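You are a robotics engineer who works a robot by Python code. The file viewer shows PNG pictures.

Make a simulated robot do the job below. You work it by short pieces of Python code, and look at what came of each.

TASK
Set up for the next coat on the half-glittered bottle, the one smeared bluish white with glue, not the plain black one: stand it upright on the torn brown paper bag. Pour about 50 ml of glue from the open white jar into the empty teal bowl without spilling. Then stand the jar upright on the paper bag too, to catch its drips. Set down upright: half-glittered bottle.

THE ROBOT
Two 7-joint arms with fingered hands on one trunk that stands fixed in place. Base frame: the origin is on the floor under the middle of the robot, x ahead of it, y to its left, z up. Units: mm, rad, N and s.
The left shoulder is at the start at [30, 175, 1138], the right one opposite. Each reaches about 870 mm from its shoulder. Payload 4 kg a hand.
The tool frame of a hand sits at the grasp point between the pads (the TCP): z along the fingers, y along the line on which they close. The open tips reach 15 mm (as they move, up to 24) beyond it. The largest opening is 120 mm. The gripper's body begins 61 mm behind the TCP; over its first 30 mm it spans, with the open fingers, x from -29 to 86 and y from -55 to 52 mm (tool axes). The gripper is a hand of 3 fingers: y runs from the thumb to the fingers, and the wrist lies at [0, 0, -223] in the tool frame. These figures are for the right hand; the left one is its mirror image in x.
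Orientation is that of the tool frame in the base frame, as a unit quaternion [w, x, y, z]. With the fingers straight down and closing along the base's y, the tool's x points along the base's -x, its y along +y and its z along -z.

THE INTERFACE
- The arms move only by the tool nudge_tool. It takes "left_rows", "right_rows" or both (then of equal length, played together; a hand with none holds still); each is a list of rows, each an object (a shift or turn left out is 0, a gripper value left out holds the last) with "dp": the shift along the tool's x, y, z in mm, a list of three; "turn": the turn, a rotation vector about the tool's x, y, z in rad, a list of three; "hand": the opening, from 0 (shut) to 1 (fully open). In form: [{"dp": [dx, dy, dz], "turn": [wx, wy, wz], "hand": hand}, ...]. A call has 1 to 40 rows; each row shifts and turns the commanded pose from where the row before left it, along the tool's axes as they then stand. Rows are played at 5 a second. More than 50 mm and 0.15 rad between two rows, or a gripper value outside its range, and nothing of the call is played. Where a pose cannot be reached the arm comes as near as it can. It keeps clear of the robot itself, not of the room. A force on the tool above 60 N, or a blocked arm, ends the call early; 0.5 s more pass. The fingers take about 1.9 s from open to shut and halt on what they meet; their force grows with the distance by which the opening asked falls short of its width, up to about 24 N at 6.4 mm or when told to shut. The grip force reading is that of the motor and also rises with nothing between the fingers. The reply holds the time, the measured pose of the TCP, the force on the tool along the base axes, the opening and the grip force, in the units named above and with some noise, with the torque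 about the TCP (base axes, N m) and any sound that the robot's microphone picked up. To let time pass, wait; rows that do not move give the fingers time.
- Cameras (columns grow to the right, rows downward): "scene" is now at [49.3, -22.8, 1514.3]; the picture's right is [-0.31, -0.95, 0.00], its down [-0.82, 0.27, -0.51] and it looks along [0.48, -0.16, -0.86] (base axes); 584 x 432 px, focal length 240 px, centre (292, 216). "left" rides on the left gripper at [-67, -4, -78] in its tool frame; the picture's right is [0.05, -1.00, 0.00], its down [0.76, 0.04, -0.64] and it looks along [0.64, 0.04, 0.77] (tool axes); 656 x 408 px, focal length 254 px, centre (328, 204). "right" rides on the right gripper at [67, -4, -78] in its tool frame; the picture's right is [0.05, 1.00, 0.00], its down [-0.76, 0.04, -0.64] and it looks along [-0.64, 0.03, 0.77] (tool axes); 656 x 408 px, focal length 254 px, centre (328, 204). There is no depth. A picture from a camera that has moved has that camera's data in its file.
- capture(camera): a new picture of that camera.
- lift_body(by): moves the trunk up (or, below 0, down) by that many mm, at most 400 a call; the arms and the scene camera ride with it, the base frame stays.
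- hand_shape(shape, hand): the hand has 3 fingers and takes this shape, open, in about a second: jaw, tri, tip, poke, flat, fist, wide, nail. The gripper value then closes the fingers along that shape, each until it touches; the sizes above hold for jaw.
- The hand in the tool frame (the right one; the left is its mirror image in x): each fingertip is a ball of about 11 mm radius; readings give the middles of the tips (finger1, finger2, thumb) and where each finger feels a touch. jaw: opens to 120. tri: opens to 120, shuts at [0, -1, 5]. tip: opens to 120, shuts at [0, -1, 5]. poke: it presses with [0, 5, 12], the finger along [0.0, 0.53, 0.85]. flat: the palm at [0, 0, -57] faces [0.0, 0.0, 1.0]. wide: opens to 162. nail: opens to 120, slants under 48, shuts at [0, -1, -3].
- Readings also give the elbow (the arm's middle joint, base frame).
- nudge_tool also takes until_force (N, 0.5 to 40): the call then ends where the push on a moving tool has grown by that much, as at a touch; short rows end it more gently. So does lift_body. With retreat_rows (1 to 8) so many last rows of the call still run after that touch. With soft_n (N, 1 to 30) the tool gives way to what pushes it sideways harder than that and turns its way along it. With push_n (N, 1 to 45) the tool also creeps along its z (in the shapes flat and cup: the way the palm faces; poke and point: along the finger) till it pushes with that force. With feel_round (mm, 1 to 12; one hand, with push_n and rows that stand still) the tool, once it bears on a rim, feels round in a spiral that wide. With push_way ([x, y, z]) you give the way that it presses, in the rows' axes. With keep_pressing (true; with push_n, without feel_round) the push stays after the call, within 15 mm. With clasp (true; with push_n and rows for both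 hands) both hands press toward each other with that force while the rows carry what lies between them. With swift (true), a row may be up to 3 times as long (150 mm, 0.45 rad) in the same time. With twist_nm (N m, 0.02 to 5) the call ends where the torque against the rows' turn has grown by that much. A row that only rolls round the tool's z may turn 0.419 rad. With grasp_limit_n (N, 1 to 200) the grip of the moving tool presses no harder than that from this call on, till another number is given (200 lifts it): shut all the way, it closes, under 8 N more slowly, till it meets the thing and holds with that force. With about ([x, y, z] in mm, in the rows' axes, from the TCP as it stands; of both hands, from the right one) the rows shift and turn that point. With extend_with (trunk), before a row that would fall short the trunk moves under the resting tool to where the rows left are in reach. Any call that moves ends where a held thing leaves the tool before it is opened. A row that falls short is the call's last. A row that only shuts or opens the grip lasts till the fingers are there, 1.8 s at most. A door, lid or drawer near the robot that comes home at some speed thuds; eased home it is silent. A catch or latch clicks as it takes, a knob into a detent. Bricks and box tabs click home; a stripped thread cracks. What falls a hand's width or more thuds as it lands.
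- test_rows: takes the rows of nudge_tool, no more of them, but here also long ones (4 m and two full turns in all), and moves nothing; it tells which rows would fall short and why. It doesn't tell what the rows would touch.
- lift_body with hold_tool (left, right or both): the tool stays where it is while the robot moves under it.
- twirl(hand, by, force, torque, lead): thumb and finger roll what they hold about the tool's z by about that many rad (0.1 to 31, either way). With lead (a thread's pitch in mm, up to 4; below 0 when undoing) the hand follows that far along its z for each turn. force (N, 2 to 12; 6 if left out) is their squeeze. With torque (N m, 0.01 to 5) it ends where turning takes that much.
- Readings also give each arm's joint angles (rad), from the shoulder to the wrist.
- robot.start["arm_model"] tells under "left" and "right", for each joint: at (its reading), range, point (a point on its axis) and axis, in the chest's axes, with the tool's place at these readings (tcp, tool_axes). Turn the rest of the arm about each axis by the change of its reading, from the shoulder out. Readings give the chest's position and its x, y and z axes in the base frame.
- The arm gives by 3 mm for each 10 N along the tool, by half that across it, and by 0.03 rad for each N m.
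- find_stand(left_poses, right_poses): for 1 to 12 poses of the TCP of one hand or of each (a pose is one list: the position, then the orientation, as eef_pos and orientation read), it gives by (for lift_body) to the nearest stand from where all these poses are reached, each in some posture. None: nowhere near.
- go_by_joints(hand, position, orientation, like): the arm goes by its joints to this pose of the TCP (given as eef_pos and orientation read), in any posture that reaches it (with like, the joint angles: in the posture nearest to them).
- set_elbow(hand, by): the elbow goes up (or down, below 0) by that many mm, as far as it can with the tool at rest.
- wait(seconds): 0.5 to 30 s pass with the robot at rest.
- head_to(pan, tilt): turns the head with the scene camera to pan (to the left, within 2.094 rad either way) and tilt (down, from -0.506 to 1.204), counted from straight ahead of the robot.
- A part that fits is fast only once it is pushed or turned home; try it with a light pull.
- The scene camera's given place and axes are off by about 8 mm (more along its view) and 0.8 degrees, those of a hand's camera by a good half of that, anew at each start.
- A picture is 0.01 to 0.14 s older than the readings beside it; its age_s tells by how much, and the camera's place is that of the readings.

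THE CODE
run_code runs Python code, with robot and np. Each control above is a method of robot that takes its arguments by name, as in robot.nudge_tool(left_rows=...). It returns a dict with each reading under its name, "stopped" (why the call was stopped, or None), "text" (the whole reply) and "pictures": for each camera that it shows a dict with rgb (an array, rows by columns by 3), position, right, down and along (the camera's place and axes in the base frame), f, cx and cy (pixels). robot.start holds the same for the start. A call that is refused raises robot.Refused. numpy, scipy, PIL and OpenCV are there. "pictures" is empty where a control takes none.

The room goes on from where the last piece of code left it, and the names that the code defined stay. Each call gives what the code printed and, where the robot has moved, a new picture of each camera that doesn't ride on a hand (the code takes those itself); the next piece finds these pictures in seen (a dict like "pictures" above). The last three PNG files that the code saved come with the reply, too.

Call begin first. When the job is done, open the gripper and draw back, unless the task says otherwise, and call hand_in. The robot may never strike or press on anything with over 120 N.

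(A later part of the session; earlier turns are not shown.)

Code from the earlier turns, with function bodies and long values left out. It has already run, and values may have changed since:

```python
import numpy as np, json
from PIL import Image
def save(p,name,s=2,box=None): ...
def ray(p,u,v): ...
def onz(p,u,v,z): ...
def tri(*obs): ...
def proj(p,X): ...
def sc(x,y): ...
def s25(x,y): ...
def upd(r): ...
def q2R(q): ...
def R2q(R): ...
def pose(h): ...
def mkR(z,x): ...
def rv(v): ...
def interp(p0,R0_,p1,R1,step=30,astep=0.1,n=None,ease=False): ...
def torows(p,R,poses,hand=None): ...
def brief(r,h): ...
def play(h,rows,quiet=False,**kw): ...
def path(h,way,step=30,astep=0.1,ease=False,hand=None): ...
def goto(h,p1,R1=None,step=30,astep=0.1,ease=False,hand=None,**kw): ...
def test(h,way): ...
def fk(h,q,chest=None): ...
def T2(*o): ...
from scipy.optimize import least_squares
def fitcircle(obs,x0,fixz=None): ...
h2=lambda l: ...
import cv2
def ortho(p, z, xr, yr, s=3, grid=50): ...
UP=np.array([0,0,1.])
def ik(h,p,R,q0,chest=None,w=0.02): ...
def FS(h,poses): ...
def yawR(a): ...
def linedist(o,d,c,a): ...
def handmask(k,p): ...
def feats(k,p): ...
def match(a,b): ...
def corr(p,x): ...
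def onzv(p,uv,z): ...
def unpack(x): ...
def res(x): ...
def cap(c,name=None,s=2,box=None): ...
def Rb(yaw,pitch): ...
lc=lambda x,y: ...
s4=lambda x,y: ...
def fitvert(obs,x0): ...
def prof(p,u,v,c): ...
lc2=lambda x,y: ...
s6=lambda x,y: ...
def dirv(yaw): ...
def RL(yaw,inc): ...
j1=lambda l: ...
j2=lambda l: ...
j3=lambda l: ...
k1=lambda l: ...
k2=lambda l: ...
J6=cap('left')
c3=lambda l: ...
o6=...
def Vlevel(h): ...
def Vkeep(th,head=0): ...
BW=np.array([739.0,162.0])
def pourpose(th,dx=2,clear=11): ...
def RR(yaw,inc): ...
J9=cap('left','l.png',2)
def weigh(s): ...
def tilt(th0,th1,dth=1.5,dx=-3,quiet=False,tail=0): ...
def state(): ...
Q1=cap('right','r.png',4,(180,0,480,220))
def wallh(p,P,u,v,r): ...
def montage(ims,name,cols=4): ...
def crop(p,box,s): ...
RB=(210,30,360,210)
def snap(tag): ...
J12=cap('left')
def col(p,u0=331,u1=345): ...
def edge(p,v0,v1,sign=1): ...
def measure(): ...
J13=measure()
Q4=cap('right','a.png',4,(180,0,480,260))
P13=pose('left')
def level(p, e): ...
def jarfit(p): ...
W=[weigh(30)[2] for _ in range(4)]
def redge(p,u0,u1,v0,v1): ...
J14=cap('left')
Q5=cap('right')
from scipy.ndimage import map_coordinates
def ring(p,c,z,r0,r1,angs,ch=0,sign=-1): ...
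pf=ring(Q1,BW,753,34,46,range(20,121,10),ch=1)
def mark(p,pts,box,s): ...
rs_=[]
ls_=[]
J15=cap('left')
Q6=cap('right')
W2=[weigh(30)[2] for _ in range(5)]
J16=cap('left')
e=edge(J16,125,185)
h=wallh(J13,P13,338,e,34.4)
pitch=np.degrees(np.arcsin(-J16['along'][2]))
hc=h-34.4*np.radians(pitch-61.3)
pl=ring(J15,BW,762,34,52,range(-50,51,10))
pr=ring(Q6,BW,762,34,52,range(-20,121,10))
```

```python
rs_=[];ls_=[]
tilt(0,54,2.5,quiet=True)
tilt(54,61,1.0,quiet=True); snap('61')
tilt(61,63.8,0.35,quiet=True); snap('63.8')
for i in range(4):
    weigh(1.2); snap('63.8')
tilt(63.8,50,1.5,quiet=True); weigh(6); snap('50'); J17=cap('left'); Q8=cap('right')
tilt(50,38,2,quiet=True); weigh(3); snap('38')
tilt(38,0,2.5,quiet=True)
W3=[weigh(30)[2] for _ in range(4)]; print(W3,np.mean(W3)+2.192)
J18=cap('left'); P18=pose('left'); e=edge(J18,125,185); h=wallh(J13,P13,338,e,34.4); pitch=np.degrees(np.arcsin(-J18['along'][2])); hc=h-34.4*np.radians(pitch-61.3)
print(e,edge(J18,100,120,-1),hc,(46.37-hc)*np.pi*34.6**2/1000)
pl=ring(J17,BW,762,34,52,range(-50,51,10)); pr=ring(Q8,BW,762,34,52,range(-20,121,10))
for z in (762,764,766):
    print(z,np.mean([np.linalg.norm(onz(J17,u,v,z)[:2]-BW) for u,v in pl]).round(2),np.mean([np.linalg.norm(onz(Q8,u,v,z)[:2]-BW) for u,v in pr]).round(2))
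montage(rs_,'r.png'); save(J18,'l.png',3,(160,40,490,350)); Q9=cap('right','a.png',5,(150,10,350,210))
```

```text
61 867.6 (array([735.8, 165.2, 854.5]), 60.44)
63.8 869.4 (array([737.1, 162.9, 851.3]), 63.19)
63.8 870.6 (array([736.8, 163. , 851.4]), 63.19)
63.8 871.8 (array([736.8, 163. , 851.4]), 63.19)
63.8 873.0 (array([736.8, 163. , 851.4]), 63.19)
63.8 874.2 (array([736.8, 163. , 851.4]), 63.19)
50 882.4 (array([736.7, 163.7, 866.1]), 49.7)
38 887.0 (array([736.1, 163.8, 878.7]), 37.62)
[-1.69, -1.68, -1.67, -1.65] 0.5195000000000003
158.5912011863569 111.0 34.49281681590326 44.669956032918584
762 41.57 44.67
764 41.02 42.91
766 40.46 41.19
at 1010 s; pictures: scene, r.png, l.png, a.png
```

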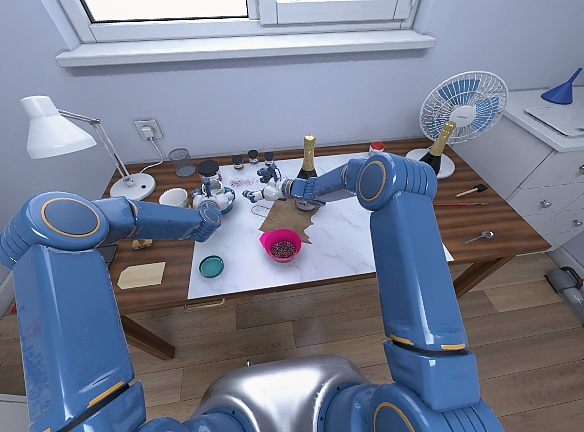

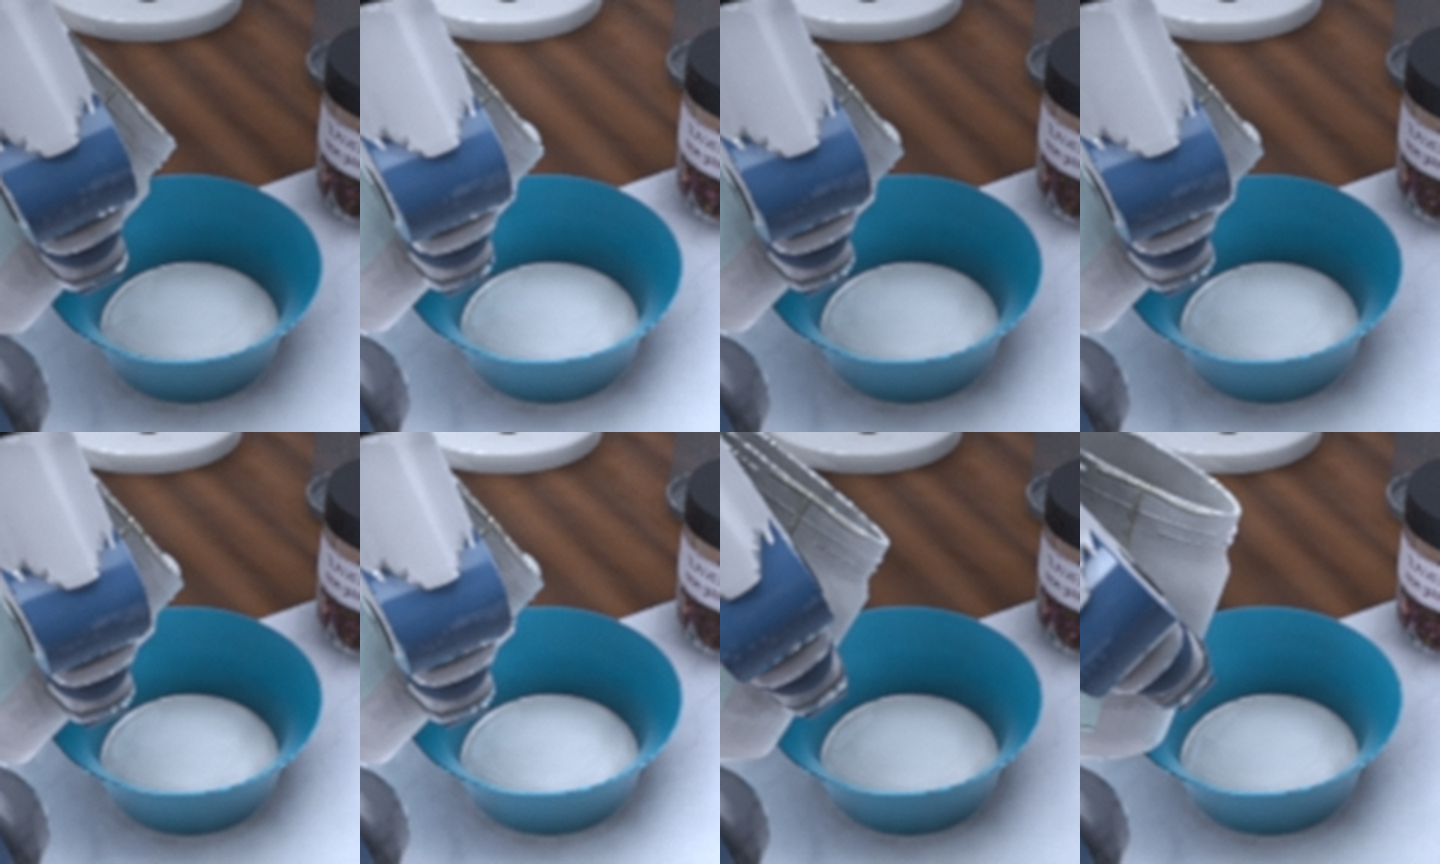

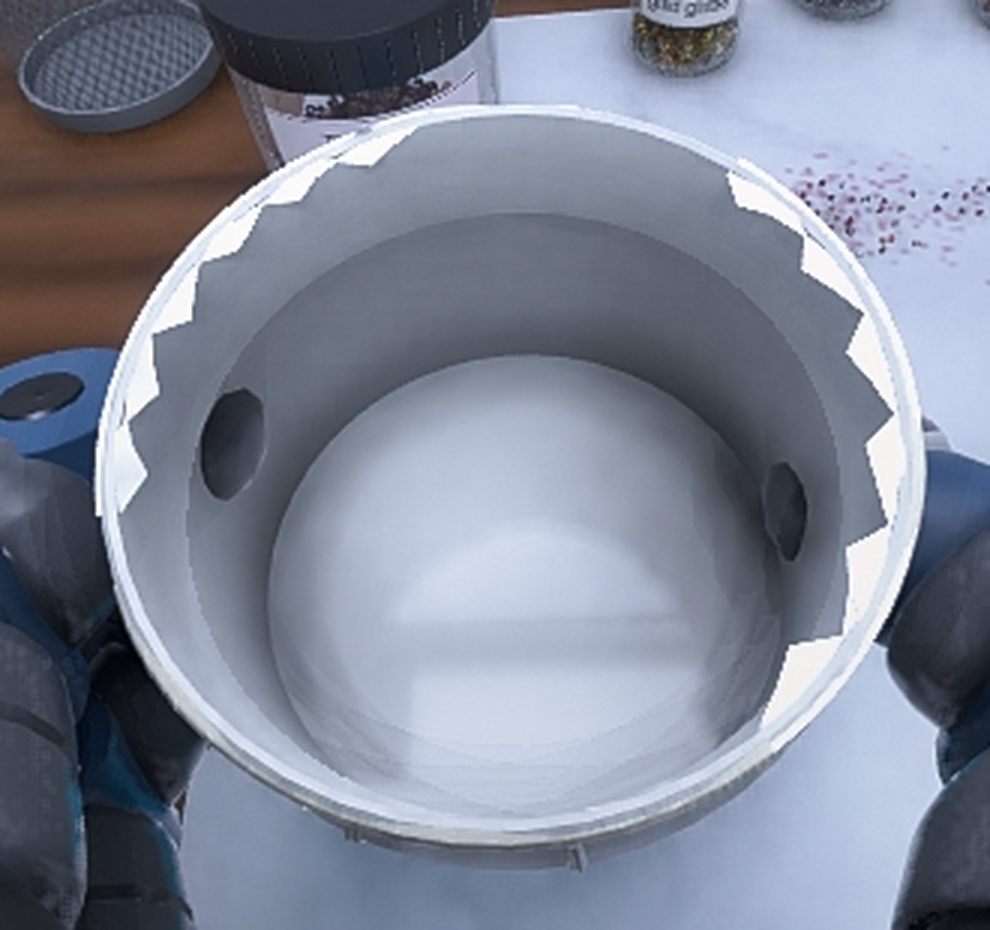

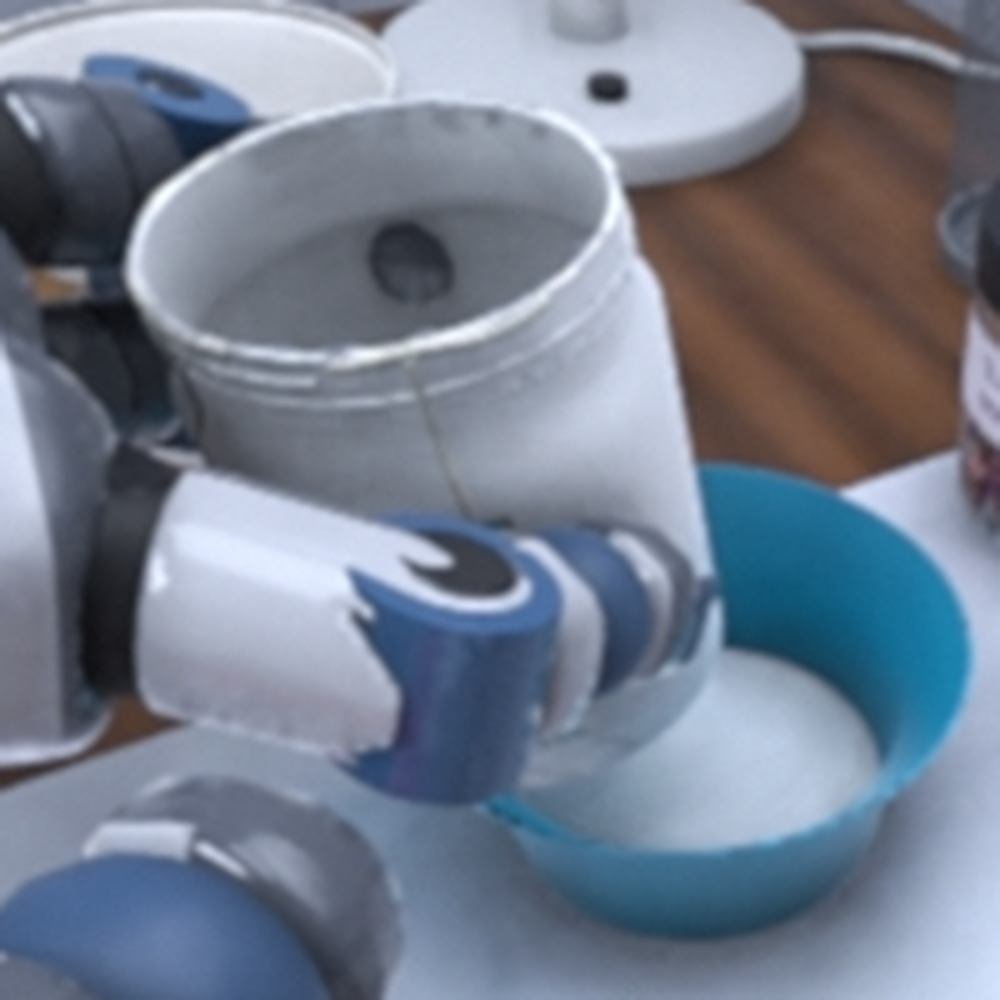

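```python
def circ(c,a,r,angs):
    a=a/np.linalg.norm(a); e1=np.array([1.,0,0]); e1=e1-a*(e1@a); e1/=np.linalg.norm(e1); e2=np.cross(a,e1); t=np.radians(np.array(angs,float))
    return c+r*(np.outer(np.cos(t),e1)+np.outer(np.sin(t),e2))
def snapedge(p,uv,cen,sign,w=6):
    im=np.asarray(p['rgb']).astype(float).mean(2); out=[]
    for q in uv:
        d=(q-cen)/np.linalg.norm(q-cen); ts=np.linspace(-w,w,61); P=q+np.outer(ts,d)
        val=map_coordinates(im,[P[:,1]-0.5,P[:,0]-0.5],order=1); g=np.convolve(sign*np.gradient(val),np.hanning(9),'same'); g[:3]=0; g[-3:]=0; out.append(P[g.argmax()])
    return np.array(out)
def planeres(p,uv,c,a,r):
    out=[]
    for u,v in uv:
        o,d=ray(p,u,v); X=o+d*((c-o)@a)/(d@a); out.append(np.linalg.norm(X-c)-r)
    return np.array(out)
b23=lambda l,x0=0:np.array([(180+(x-x0)/2.3,50+y/2.3) for x,y in l])
O9=dict(rim=b23([(360,50),(30,320),(676,310),(350,598),(130,130),(575,125),(110,505),(600,505)]),neck=b23([(365,138),(100,360),(610,360),(180,205),(540,200)]),glue=b23([(365,208),(136,415),(585,410),(200,275),(520,272)]))
O18=dict(rim=np.array(c3([(520,104),(97,490),(927,470),(505,846),(215,215),(800,200),(205,745),(815,722)])),neck=np.array(c3([(525,212),(187,510),(844,510),(290,300),(750,298)])),glue=np.array(c3([(530,353),(268,600),(780,590),(340,425),(712,425)])))
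O6={k:np.array(o6[k]) for k in ('rim','neck','glue')}
DIM=dict(rim=(0,33.5),neck=(16.5,32.6)); RG=34.6
def fitjar(p,O,x0):
    O=dict(O)
    for it in range(3):
        def res(x):
            a=np.array([x[3],x[4],1]);a/=np.linalg.norm(a);c=x[:3]
            return np.r_[planeres(p,O['rim'],c,a,DIM['rim'][1]),planeres(p,O['neck'],c-a*DIM['neck'][0],a,DIM['neck'][1]),planeres(p,O['glue'],c-a*x[5],UP,RG)]
        s=least_squares(res,x0,loss='soft_l1',f_scale=0.3); x0=s.x
        a=np.array([x0[3],x0[4],1]);a/=np.linalg.norm(a);c=x0[:3]
        if it<2:
            for k,cc,aa,rr,an,sg in (('neck',c-a*DIM['neck'][0],a,DIM['neck'][1],range(-100,101,10),1),('glue',c-a*x0[5],UP,RG,range(-100,101,10),-1)):
                yaw=np.degrees(np.arctan2(p['along'][1],p['along'][0]))
                O[k]=snapedge(p,proj(p,circ(cc,aa,rr,np.array(an)+yaw)),proj(p,cc),sg,3)
    print(np.round(x0[:3],1),'tilt',np.round(np.degrees(x0[3:5]),2),'glue below rim',round(x0[5],2),'rms',round(float(np.sqrt((s.fun**2).mean())),2)); return x0
x6=fitjar(J6,O6,[550,87,832,0,0,33]); x9=fitjar(J9,O9,[702,162,893,0,0,33]); x18=fitjar(J18,O18,[700,162,893,0,0,45])
print('ml',(x18[5]-x9[5])*np.pi*RG**2/1000,(x18[5]-x6[5])*np.pi*RG**2/1000)
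```

```text
[549.6  87.1 833.2] tilt [-0.57  0.77] glue below rim 34.73 rms 0.55
[700.4 162.8 892.1] tilt [-3.08 -0.49] glue below rim 33.93 rms 0.62
[698.7 164.6 891.7] tilt [-7.19 -0.13] glue below rim 46.29 rms 0.49
ml 46.50335343971726 43.50269330833383
at 1010 s; pictures: none, as the robot has not moved
```

```python
def poolr(p):
    pr=ring(p,BW,762,34,52,range(-20,121,4)); return float(np.median([np.linalg.norm(onz(Q8,u,v,762)[:2]-BW) for u,v in pr]))
print('refs',poolr(Q5),poolr(Q6),poolr(Q8))
_pp=pourpose
def pourpose(th,dx=-3,clear=11): 
    p,R=_pp(th,dx,clear); return p+np.array([0,0,4*min(1,max(0,th)/40)]),R
rs_=[];ls_=[]
tilt(0,56,2.5,quiet=True); tilt(56,62,1.0,quiet=True); weigh(1)
base=np.mean([poolr(cap('right')) for _ in range(3)]); print('base',base)
th=62
for nxt in [63.6,64.1,64.5,64.9,65.3,65.6,65.9,66.2,66.5]:
    r=tilt(th,nxt,0.4,quiet=True); th=nxt; weigh(2)
    q=cap('right'); v=np.mean([poolr(q),poolr(cap('right'))]); rs_.append(crop(q,RB,2.4)); print(th,state(),round(v-base,2))
    if v-base>0.45 or r['stopped']: break
tilt(th,50,1.5,quiet=True); weigh(6); Q10=cap('right'); print('after',poolr(Q10)-base); rs_.append(crop(Q10,RB,2.4))
tilt(50,38,2,quiet=True); weigh(3)
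tilt(38,7,2.5,quiet=True)
W4=[weigh(30)[2] for _ in range(3)]; print(W4,np.mean(W4)+2.192)
montage(rs_,'r.png',5); J19=cap('left','l.png',3,(160,40,490,350)); P19=pose('left')
```

```text
refs 44.48073664163884 45.01117053543288 44.78537249051779
base 44.85828027050072
63.6 (array([736.6, 163.8, 854.9]), 63.31) -0.08
64.1 (array([736.6, 163.8, 854.9]), 63.31) -0.1
64.5 (array([736.3, 162.9, 853.8]), 63.77) -0.08
64.9 (array([736. , 163. , 854.1]), 64.46) 0.04
65.3 (array([735.9, 162.9, 854.1]), 64.8) 0.15
65.6 (array([733.4, 163.6, 853.7]), 65.14) 0.24
65.9 (array([733.4, 163.6, 853.7]), 65.14) 0.39
66.2 (array([733.1, 164.1, 852.2]), 65.37) 0.42
66.5 (array([732.3, 164.2, 852.3]), 65.6) 0.38
after 0.37618402894031533
[-1.69, -1.64, -1.71] 0.5120000000000002
at 1158 s; pictures: scene, r.png, l.png
```

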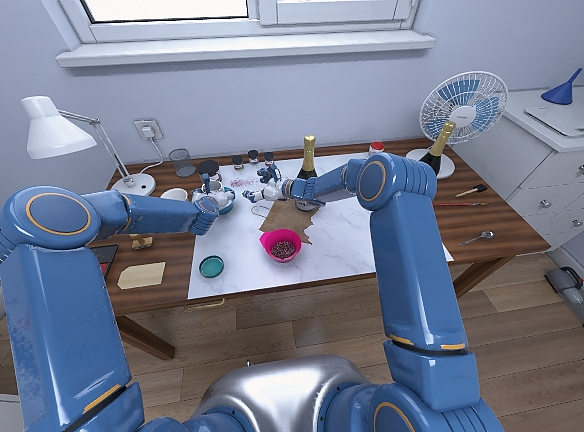

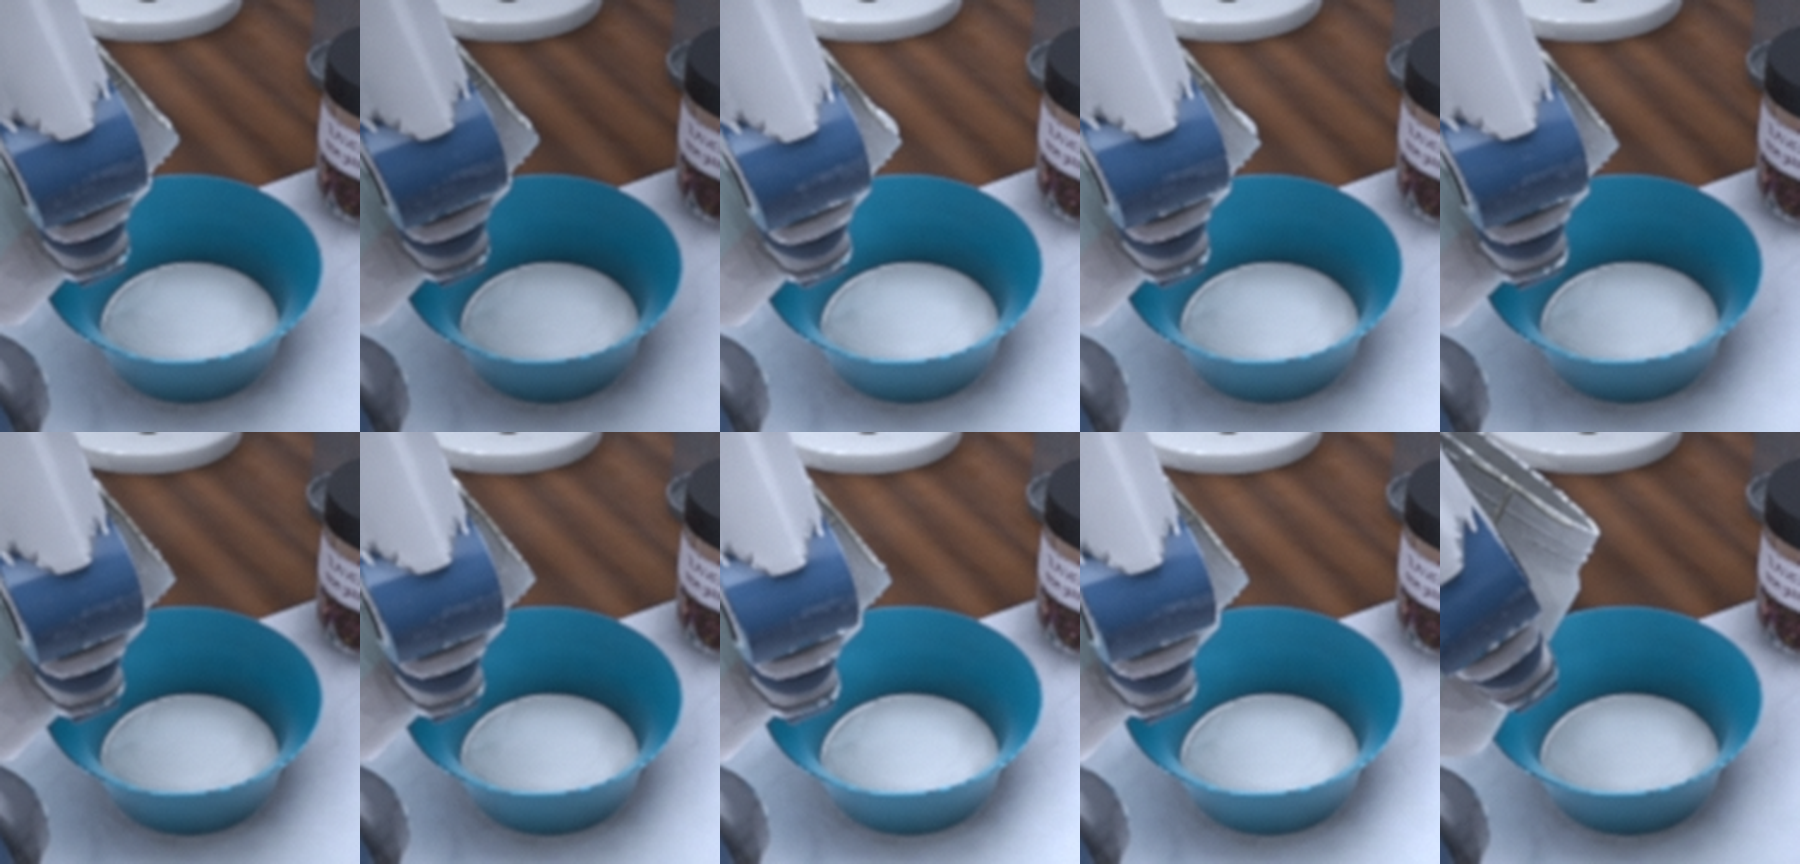

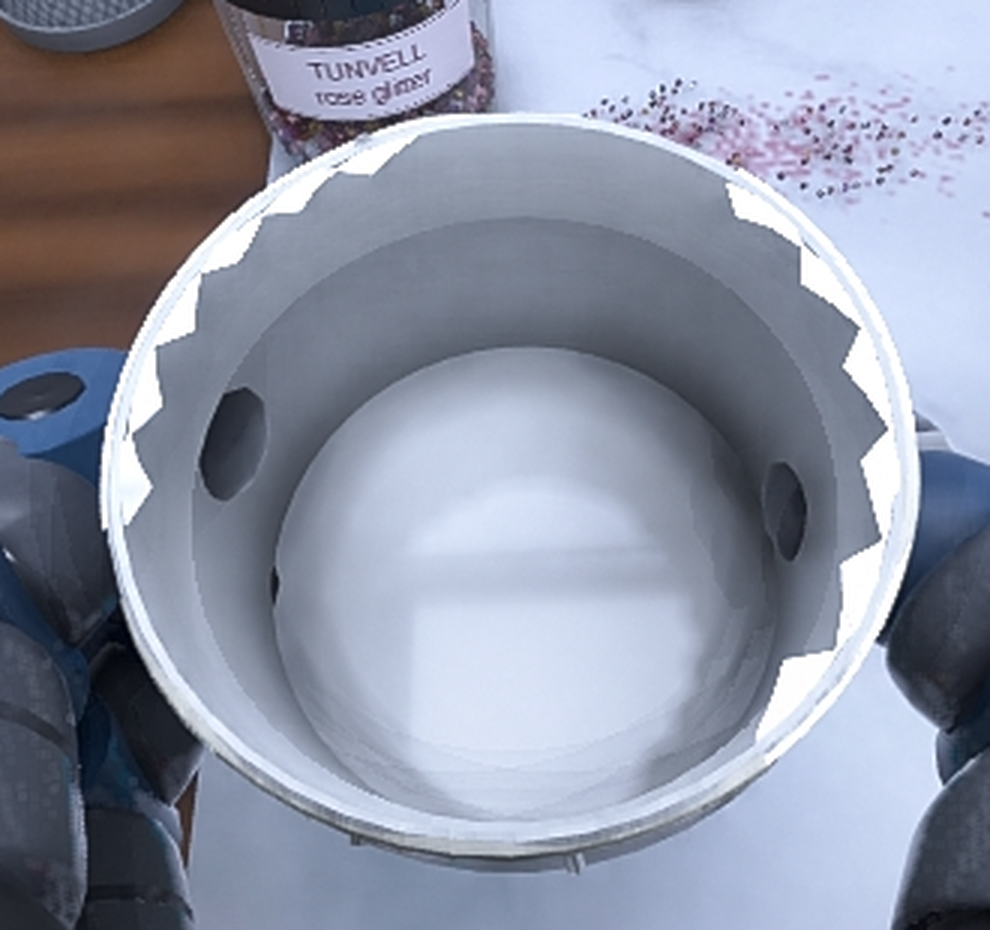

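```python
goto('right',[630,15,900],RR(55,15),step=12,ease=True)
goto('right',[515,-150,935],RR(50,15),step=22,ease=True)
goto('right',[490,-250,920],RR(50,15),step=22,ease=True)
J19=cap('left'); P19=pose('left')
O19=dict(rim=np.array(c3([(520,113),(102,500),(919,490),(505,857),(215,225),(800,212),(205,752),(810,730)])),neck=np.array(c3([(525,216),(192,520),(837,520),(290,308),(750,306)])),glue=np.array(c3([(530,346),(274,590),(776,585),(340,422),(712,422)])))
x19=fitjar(J19,O19,[700,162,893,0,0,45])
print('ml',(x19[5]-x9[5])*np.pi*RG**2/1000,(x19[5]-x6[5])*np.pi*RG**2/1000)
print(P19[0],state())
Q11=cap('right','r.png',2)
```

```text
t=1159.7 stop=None pos=[629.9, 15.6, 899.3] q=[-0.283, 0.705, 0.365, 0.539] F=[0.2, -0.4, -0.7] T=[0.01, 0.03, 0.02] open=72.5 gf=0.1 j=[0.038, 0.958, 0.005, 1.663, -1.276, -0.777, 1.93] el=[319.9, -243.8, 1191.7] chest=1044.5
t=1163.0 stop=None pos=[514.5, -150.5, 934.9] q=[-0.257, 0.719, 0.337, 0.55] F=[0.8, -0.1, -0.4] T=[0.02, -0.04, 0.01] open=72.5 gf=0.1 j=[0.286, 0.572, -0.141, 2.119, -1.45, -1.004, 1.854] el=[231.2, -323.1, 1266.3] chest=1043.5
t=1165.0 stop=None pos=[490.7, -250.4, 917.3] q=[-0.258, 0.719, 0.332, 0.553] F=[-0.7, -0.2, 0.8] T=[-0.02, 0.01, -0.01] open=72.5 gf=0.0 j=[0.463, 0.592, -0.243, 2.002, -1.679, -1.183, 1.943] el=[218.2, -359.9, 1247.3] chest=1043.5
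[695.7 162.7 896.6] tilt [-1.97  0.18] glue below rim 47.28 rms 0.53
ml 50.1940332307994 47.19337309941596
[696.1 163.5 858.5] (array([734.5, 163.4, 894.5]), 6.05)
at 1165 s; pictures: scene, r.png
```

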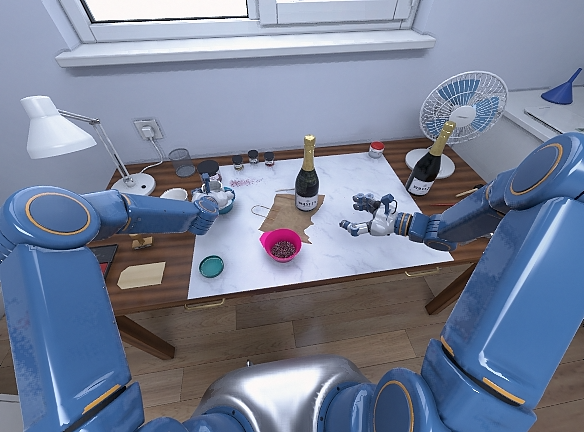

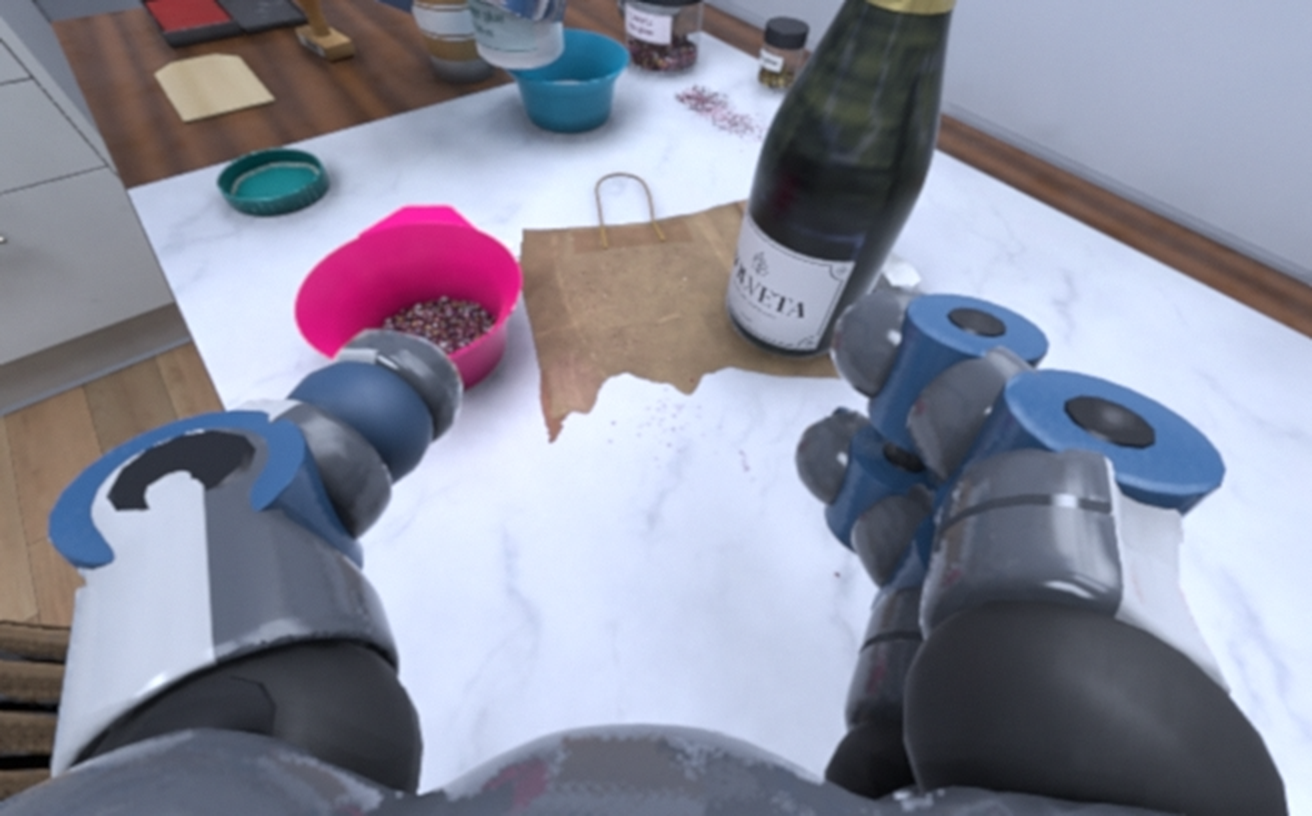

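```python
a19=np.array([np.radians(-1.97+0.57),0,1]); a19/=np.linalg.norm(a19)
bot=x19[:3]-np.array([0,0,1.2])-81*a19
BOT=P19[1].T@(bot-P19[0]); AX=P19[1].T@a19; print(BOT,AX)
inc=np.degrees(np.arctan2(-AX[2],-AX[0])); print('incl',inc)
def jarpose(xy,zb,yaw):
    R=RL(yaw,inc); return np.r_[xy,zb]-R@BOT,R
wayp=[jarpose([690,150],835,0),jarpose([645,50],840,-25),jarpose([640,-72],835,-45)]
test('left',wayp+[jarpose([640,-72],750,-45)])
for w in wayp:
    r=goto('left',*w,step=12,astep=0.06,ease=True); assert 58<r['left_opening']<68 and not r['stopped']
r=goto('left',*jarpose([640,-72],775,-45),step=5,until_force=3)
r=upd(robot.wait(seconds=0.5))
Q12=cap('right','r.png',4,(170,0,470,230)); J20=cap('left','l.png',2); save(cap('scene'),'s.png',8,(210,160,350,280))
```

```text
[38.15 -0.88 22.17] [-0.87  0.   -0.49]
incl 29.550862346592613
6 every row is in reach
left fingertips at the last pose, as now bent (base frame): [[677.0, -51.0, 805.0], [667.0, -38.0, 778.0], [611.0, -104.0, 793.0]]
t=1166.2 stop=None pos=[688.6, 149.8, 881.1] q=[0.501, -0.001, 0.865, 0.0] F=[0.4, 0.0, -1.2] T=[-0.01, -0.01, -0.02] open=61.9 gf=14.8 j=[0.216, 0.897, 0.309, 1.735, 0.452, -0.642, 0.667] el=[306.7, 283.3, 1197.9] chest=1043.5
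t=1169.3 stop=None pos=[644.9, 52.0, 882.9] q=[0.495, 0.187, 0.842, -0.106] F=[-0.4, -0.4, -1.9] T=[-0.03, 0.02, 0.0] open=61.9 gf=14.7 j=[0.309, 0.899, 0.466, 1.852, 0.087, -0.471, 0.674] el=[301.2, 304.1, 1190.7] chest=1043.4
t=1172.7 stop=None pos=[640.9, -71.6, 878.1] q=[0.463, 0.33, 0.8, -0.192] F=[0.8, 0.2, -1.9] T=[-0.01, 0.0, 0.04] open=61.9 gf=14.4 j=[0.206, 1.063, 0.546, 1.642, -0.042, -0.194, 0.604] el=[334.3, 265.1, 1154.8] chest=1043.5
t=1175.6 stop=None pos=[640.6, -70.2, 818.9] q=[0.463, 0.33, 0.8, -0.193] F=[0.2, -0.1, -1.1] T=[-0.03, 0.02, 0.0] open=61.9 gf=15.0 j=[0.265, 1.211, 0.571, 1.597, -0.127, -0.248, 0.564] el=[346.7, 267.8, 1103.2] chest=1043.5
at 1176 s; pictures: scene, r.png, l.png, s.png
```

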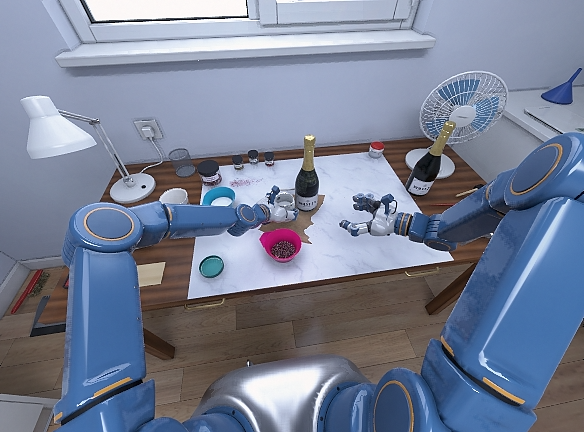

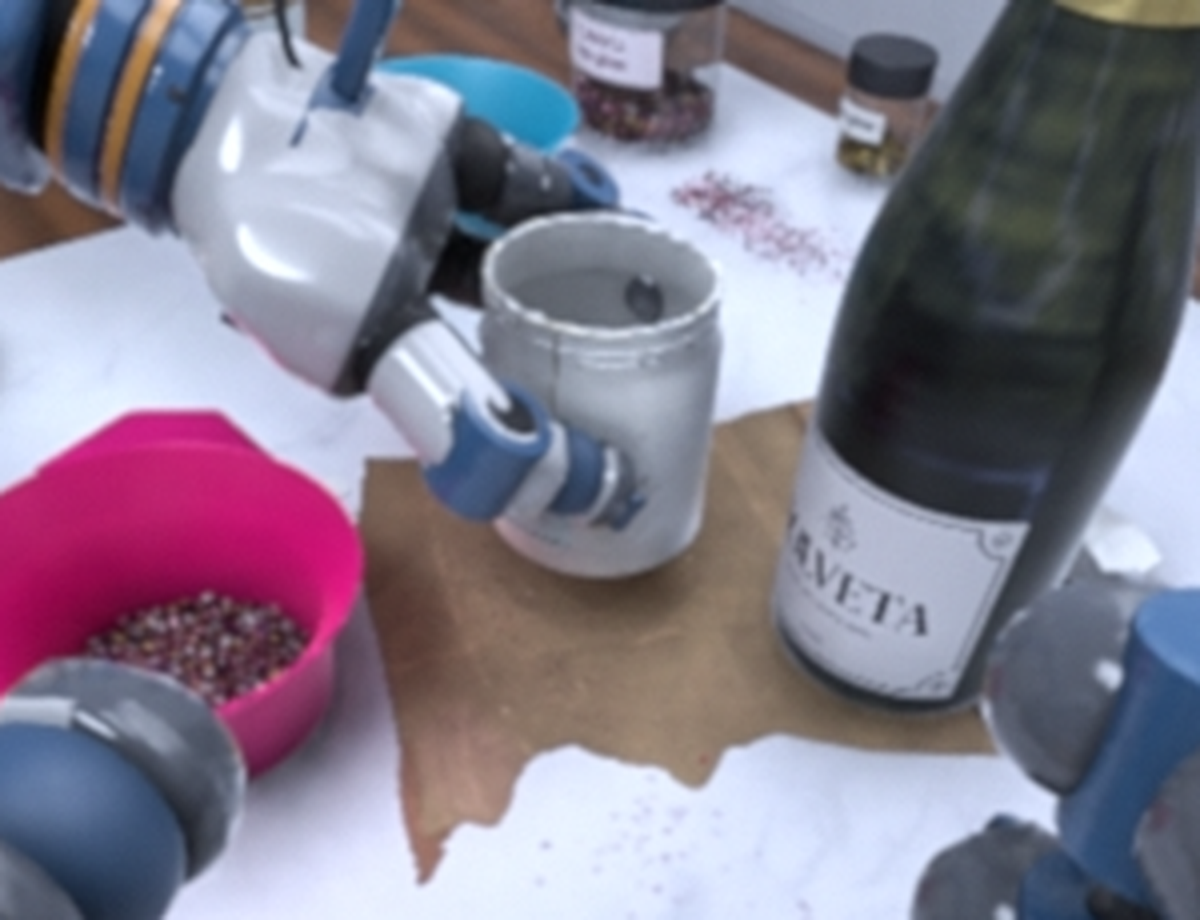

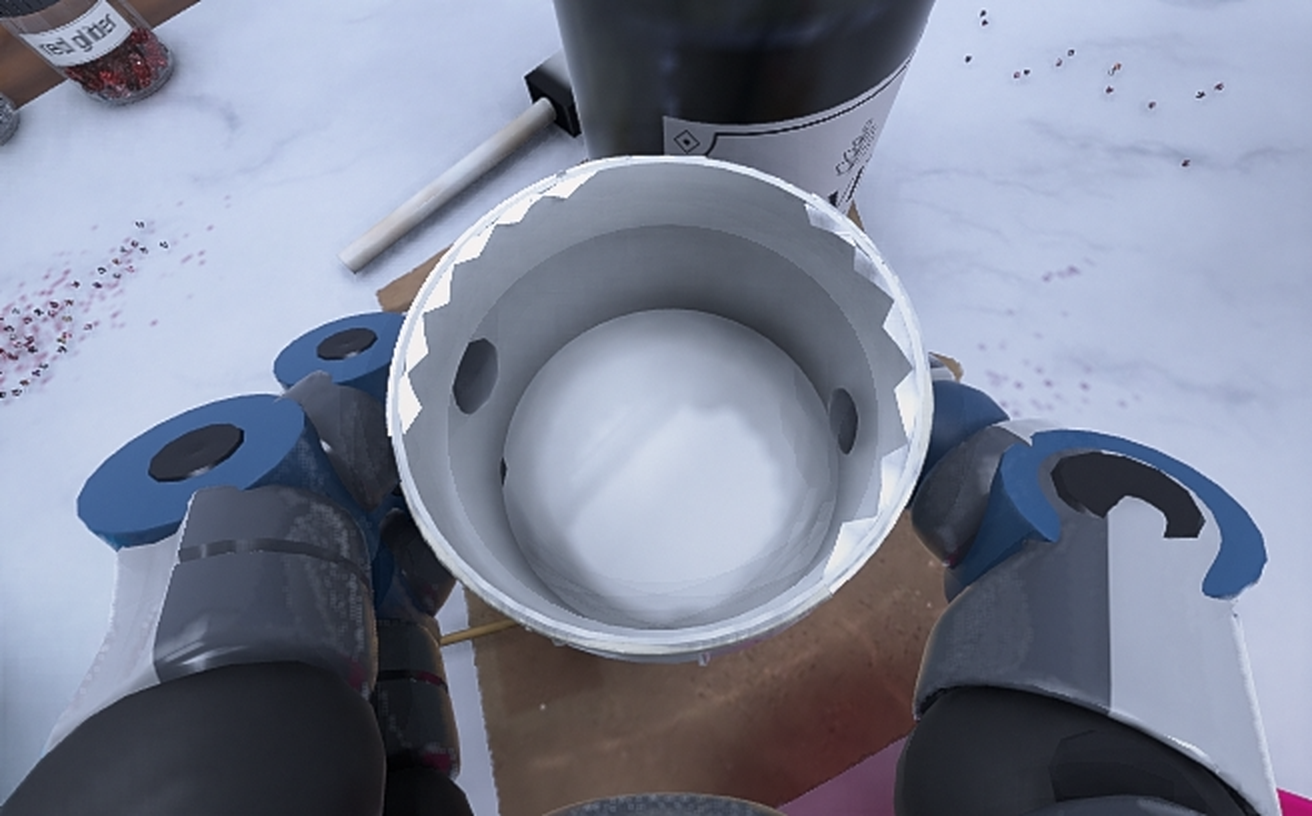

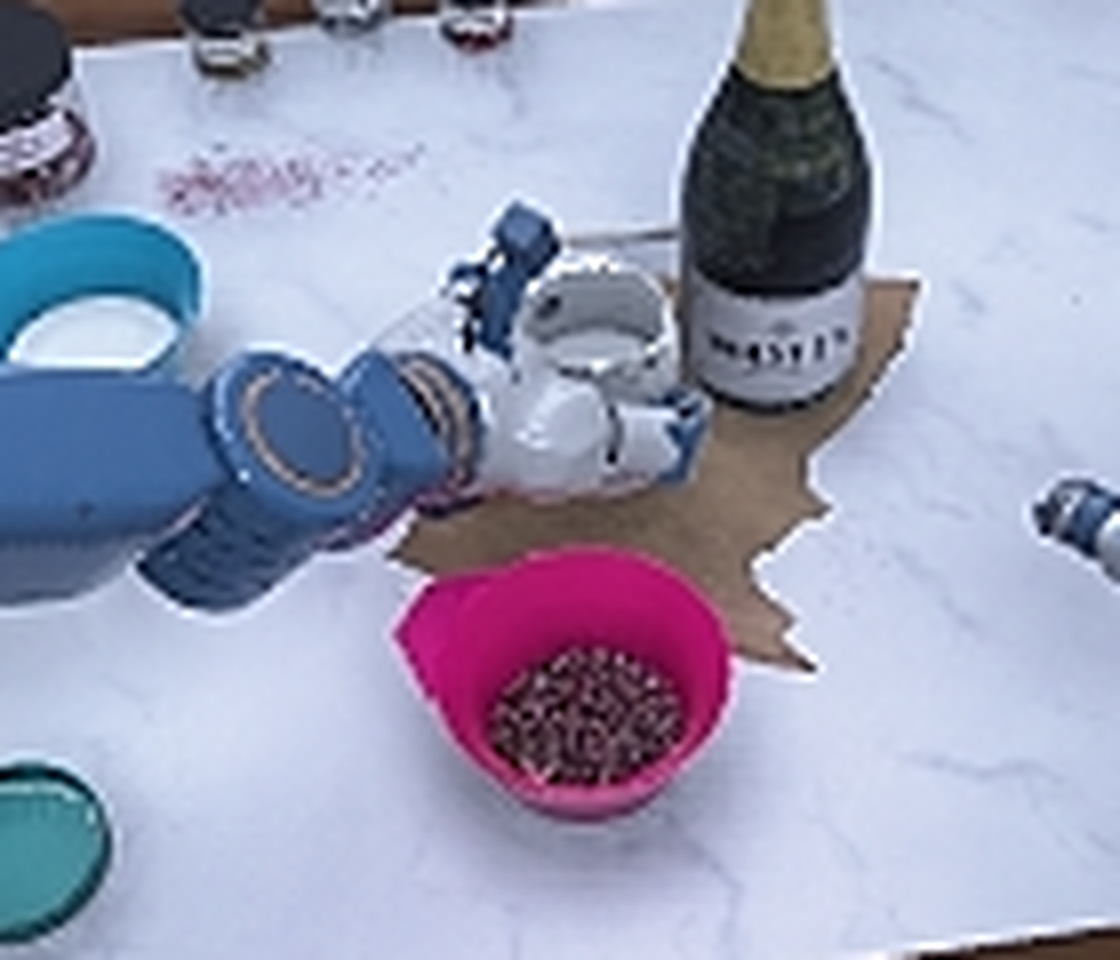

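```python
r=goto('left',*jarpose([639,-73],759,-45),step=2.5,until_force=3)
p,R=pose('left'); print(p+R@BOT)
dn=list(map(float,R.T@np.array([0,0,-1.0])))
for i in range(16):
    r=play('left',[{'dp':dn},{},{},{},{}],quiet=True); p,R=pose('left'); print(np.round(p+R@BOT,1),r['left_mean force'],r['left_wrist_torque'])
    if r['left_mean force'][2]>-0.1: break
Q13=cap('right','r.png',4,(170,0,470,230))
```

```text
t=1177.8 stop=None pos=[641.5, -72.3, 804.6] q=[0.466, 0.333, 0.797, -0.193] F=[0.2, 0.2, -1.6] T=[-0.03, 0.01, 0.01] open=61.8 gf=15.2 j=[0.284, 1.26, 0.585, 1.573, -0.164, -0.253, 0.55] el=[349.2, 268.2, 1087.6] chest=1043.4
[641.35 -73.23 760.47]
[640.5 -74.2 759. ] [0.12, 0.17, -1.72] [-0.01, -0.01, 0.03]
[641.  -74.9 758.2] [0.25, -0.01, -1.63] [-0.01, -0.02, 0.01]
[638.6 -74.  757.1] [0.17, -0.19, -1.88] [0.02, -0.02, 0.0]
[639.4 -73.8 756.5] [-0.02, 0.23, -1.52] [-0.03, -0.03, -0.03]
[640.  -73.  755.2] [0.32, 0.05, -1.55] [-0.01, -0.01, 0.01]
[639.8 -74.2 754.4] [-0.08, 0.29, -1.96] [0.0, 0.0, 0.01]
[640.  -73.5 753.9] [-0.02, -0.2, -1.41] [0.02, -0.02, 0.0]
[639.8 -73.5 753.5] [0.2, -0.15, 0.55] [0.04, 0.02, 0.0]
at 1187 s; pictures: scene, r.png
```

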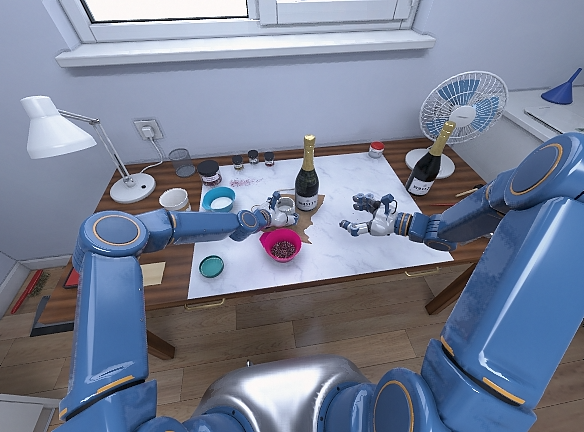

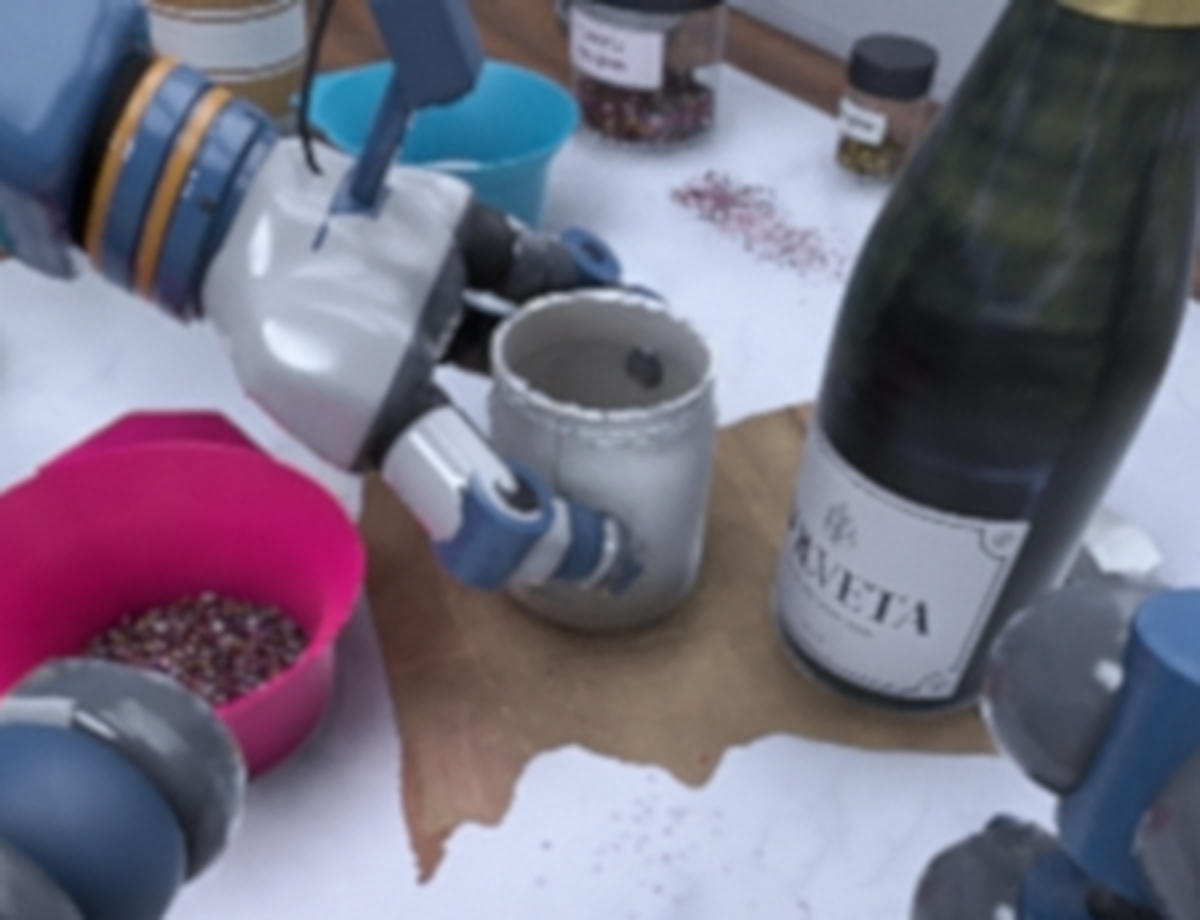

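```python
r=play('left',[{'hand':h} for h in [0.5,0.56,0.62,0.7,0.8]]+[{},{}]); print(r['left_fingertips'],r.get('left_touch'))
assert r['left_opening']>88 and not r.get('left_touch')
p,R=pose('left')
r=goto('left',p-60*R[:,2]+[0,0,8],R,step=5,until_force=3)
assert not r['stopped']
r=goto('left',p-100*R[:,2]+[0,0,60],R,step=15,ease=True,hand=1.0)
r=upd(robot.wait(seconds=0.5))
J21=cap('left','l.png',2); Q14=cap('right','r.png',4,(170,0,470,230))
```

```text
t=1189.6 stop=None pos=[639.8, -73.0, 795.3] q=[0.466, 0.333, 0.797, -0.193] F=[-0.6, 0.4, 0.3] T=[0.02, 0.01, -0.02] open=97.3 gf=0.0 j=[0.295, 1.285, 0.588, 1.564, -0.18, -0.257, 0.543] el=[350.5, 269.7, 1080.4] chest=1043.5
[[-14.9, 57.7, 5.8], [15.3, 58.4, 4.9], [-0.2, -59.8, 2.3]] None
t=1192.6 stop=None pos=[601.9, -34.8, 832.7] q=[0.466, 0.333, 0.797, -0.193] F=[-0.3, 0.3, 0.2] T=[0.03, -0.01, 0.04] open=97.3 gf=0.1 j=[0.393, 1.114, 0.614, 1.806, -0.168, -0.309, 0.552] el=[326.8, 307.3, 1123.4] chest=1043.5
t=1194.4 stop=None pos=[579.3, -13.2, 902.8] q=[0.466, 0.333, 0.797, -0.193] F=[0.5, -0.5, 0.2] T=[0.0, 0.0, 0.01] open=120.0 gf=0.0 j=[0.435, 0.885, 0.667, 1.962, -0.096, -0.26, 0.593] el=[289.1, 329.2, 1190.8] chest=1043.5
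at 1195 s; pictures: scene, l.png, r.png
```

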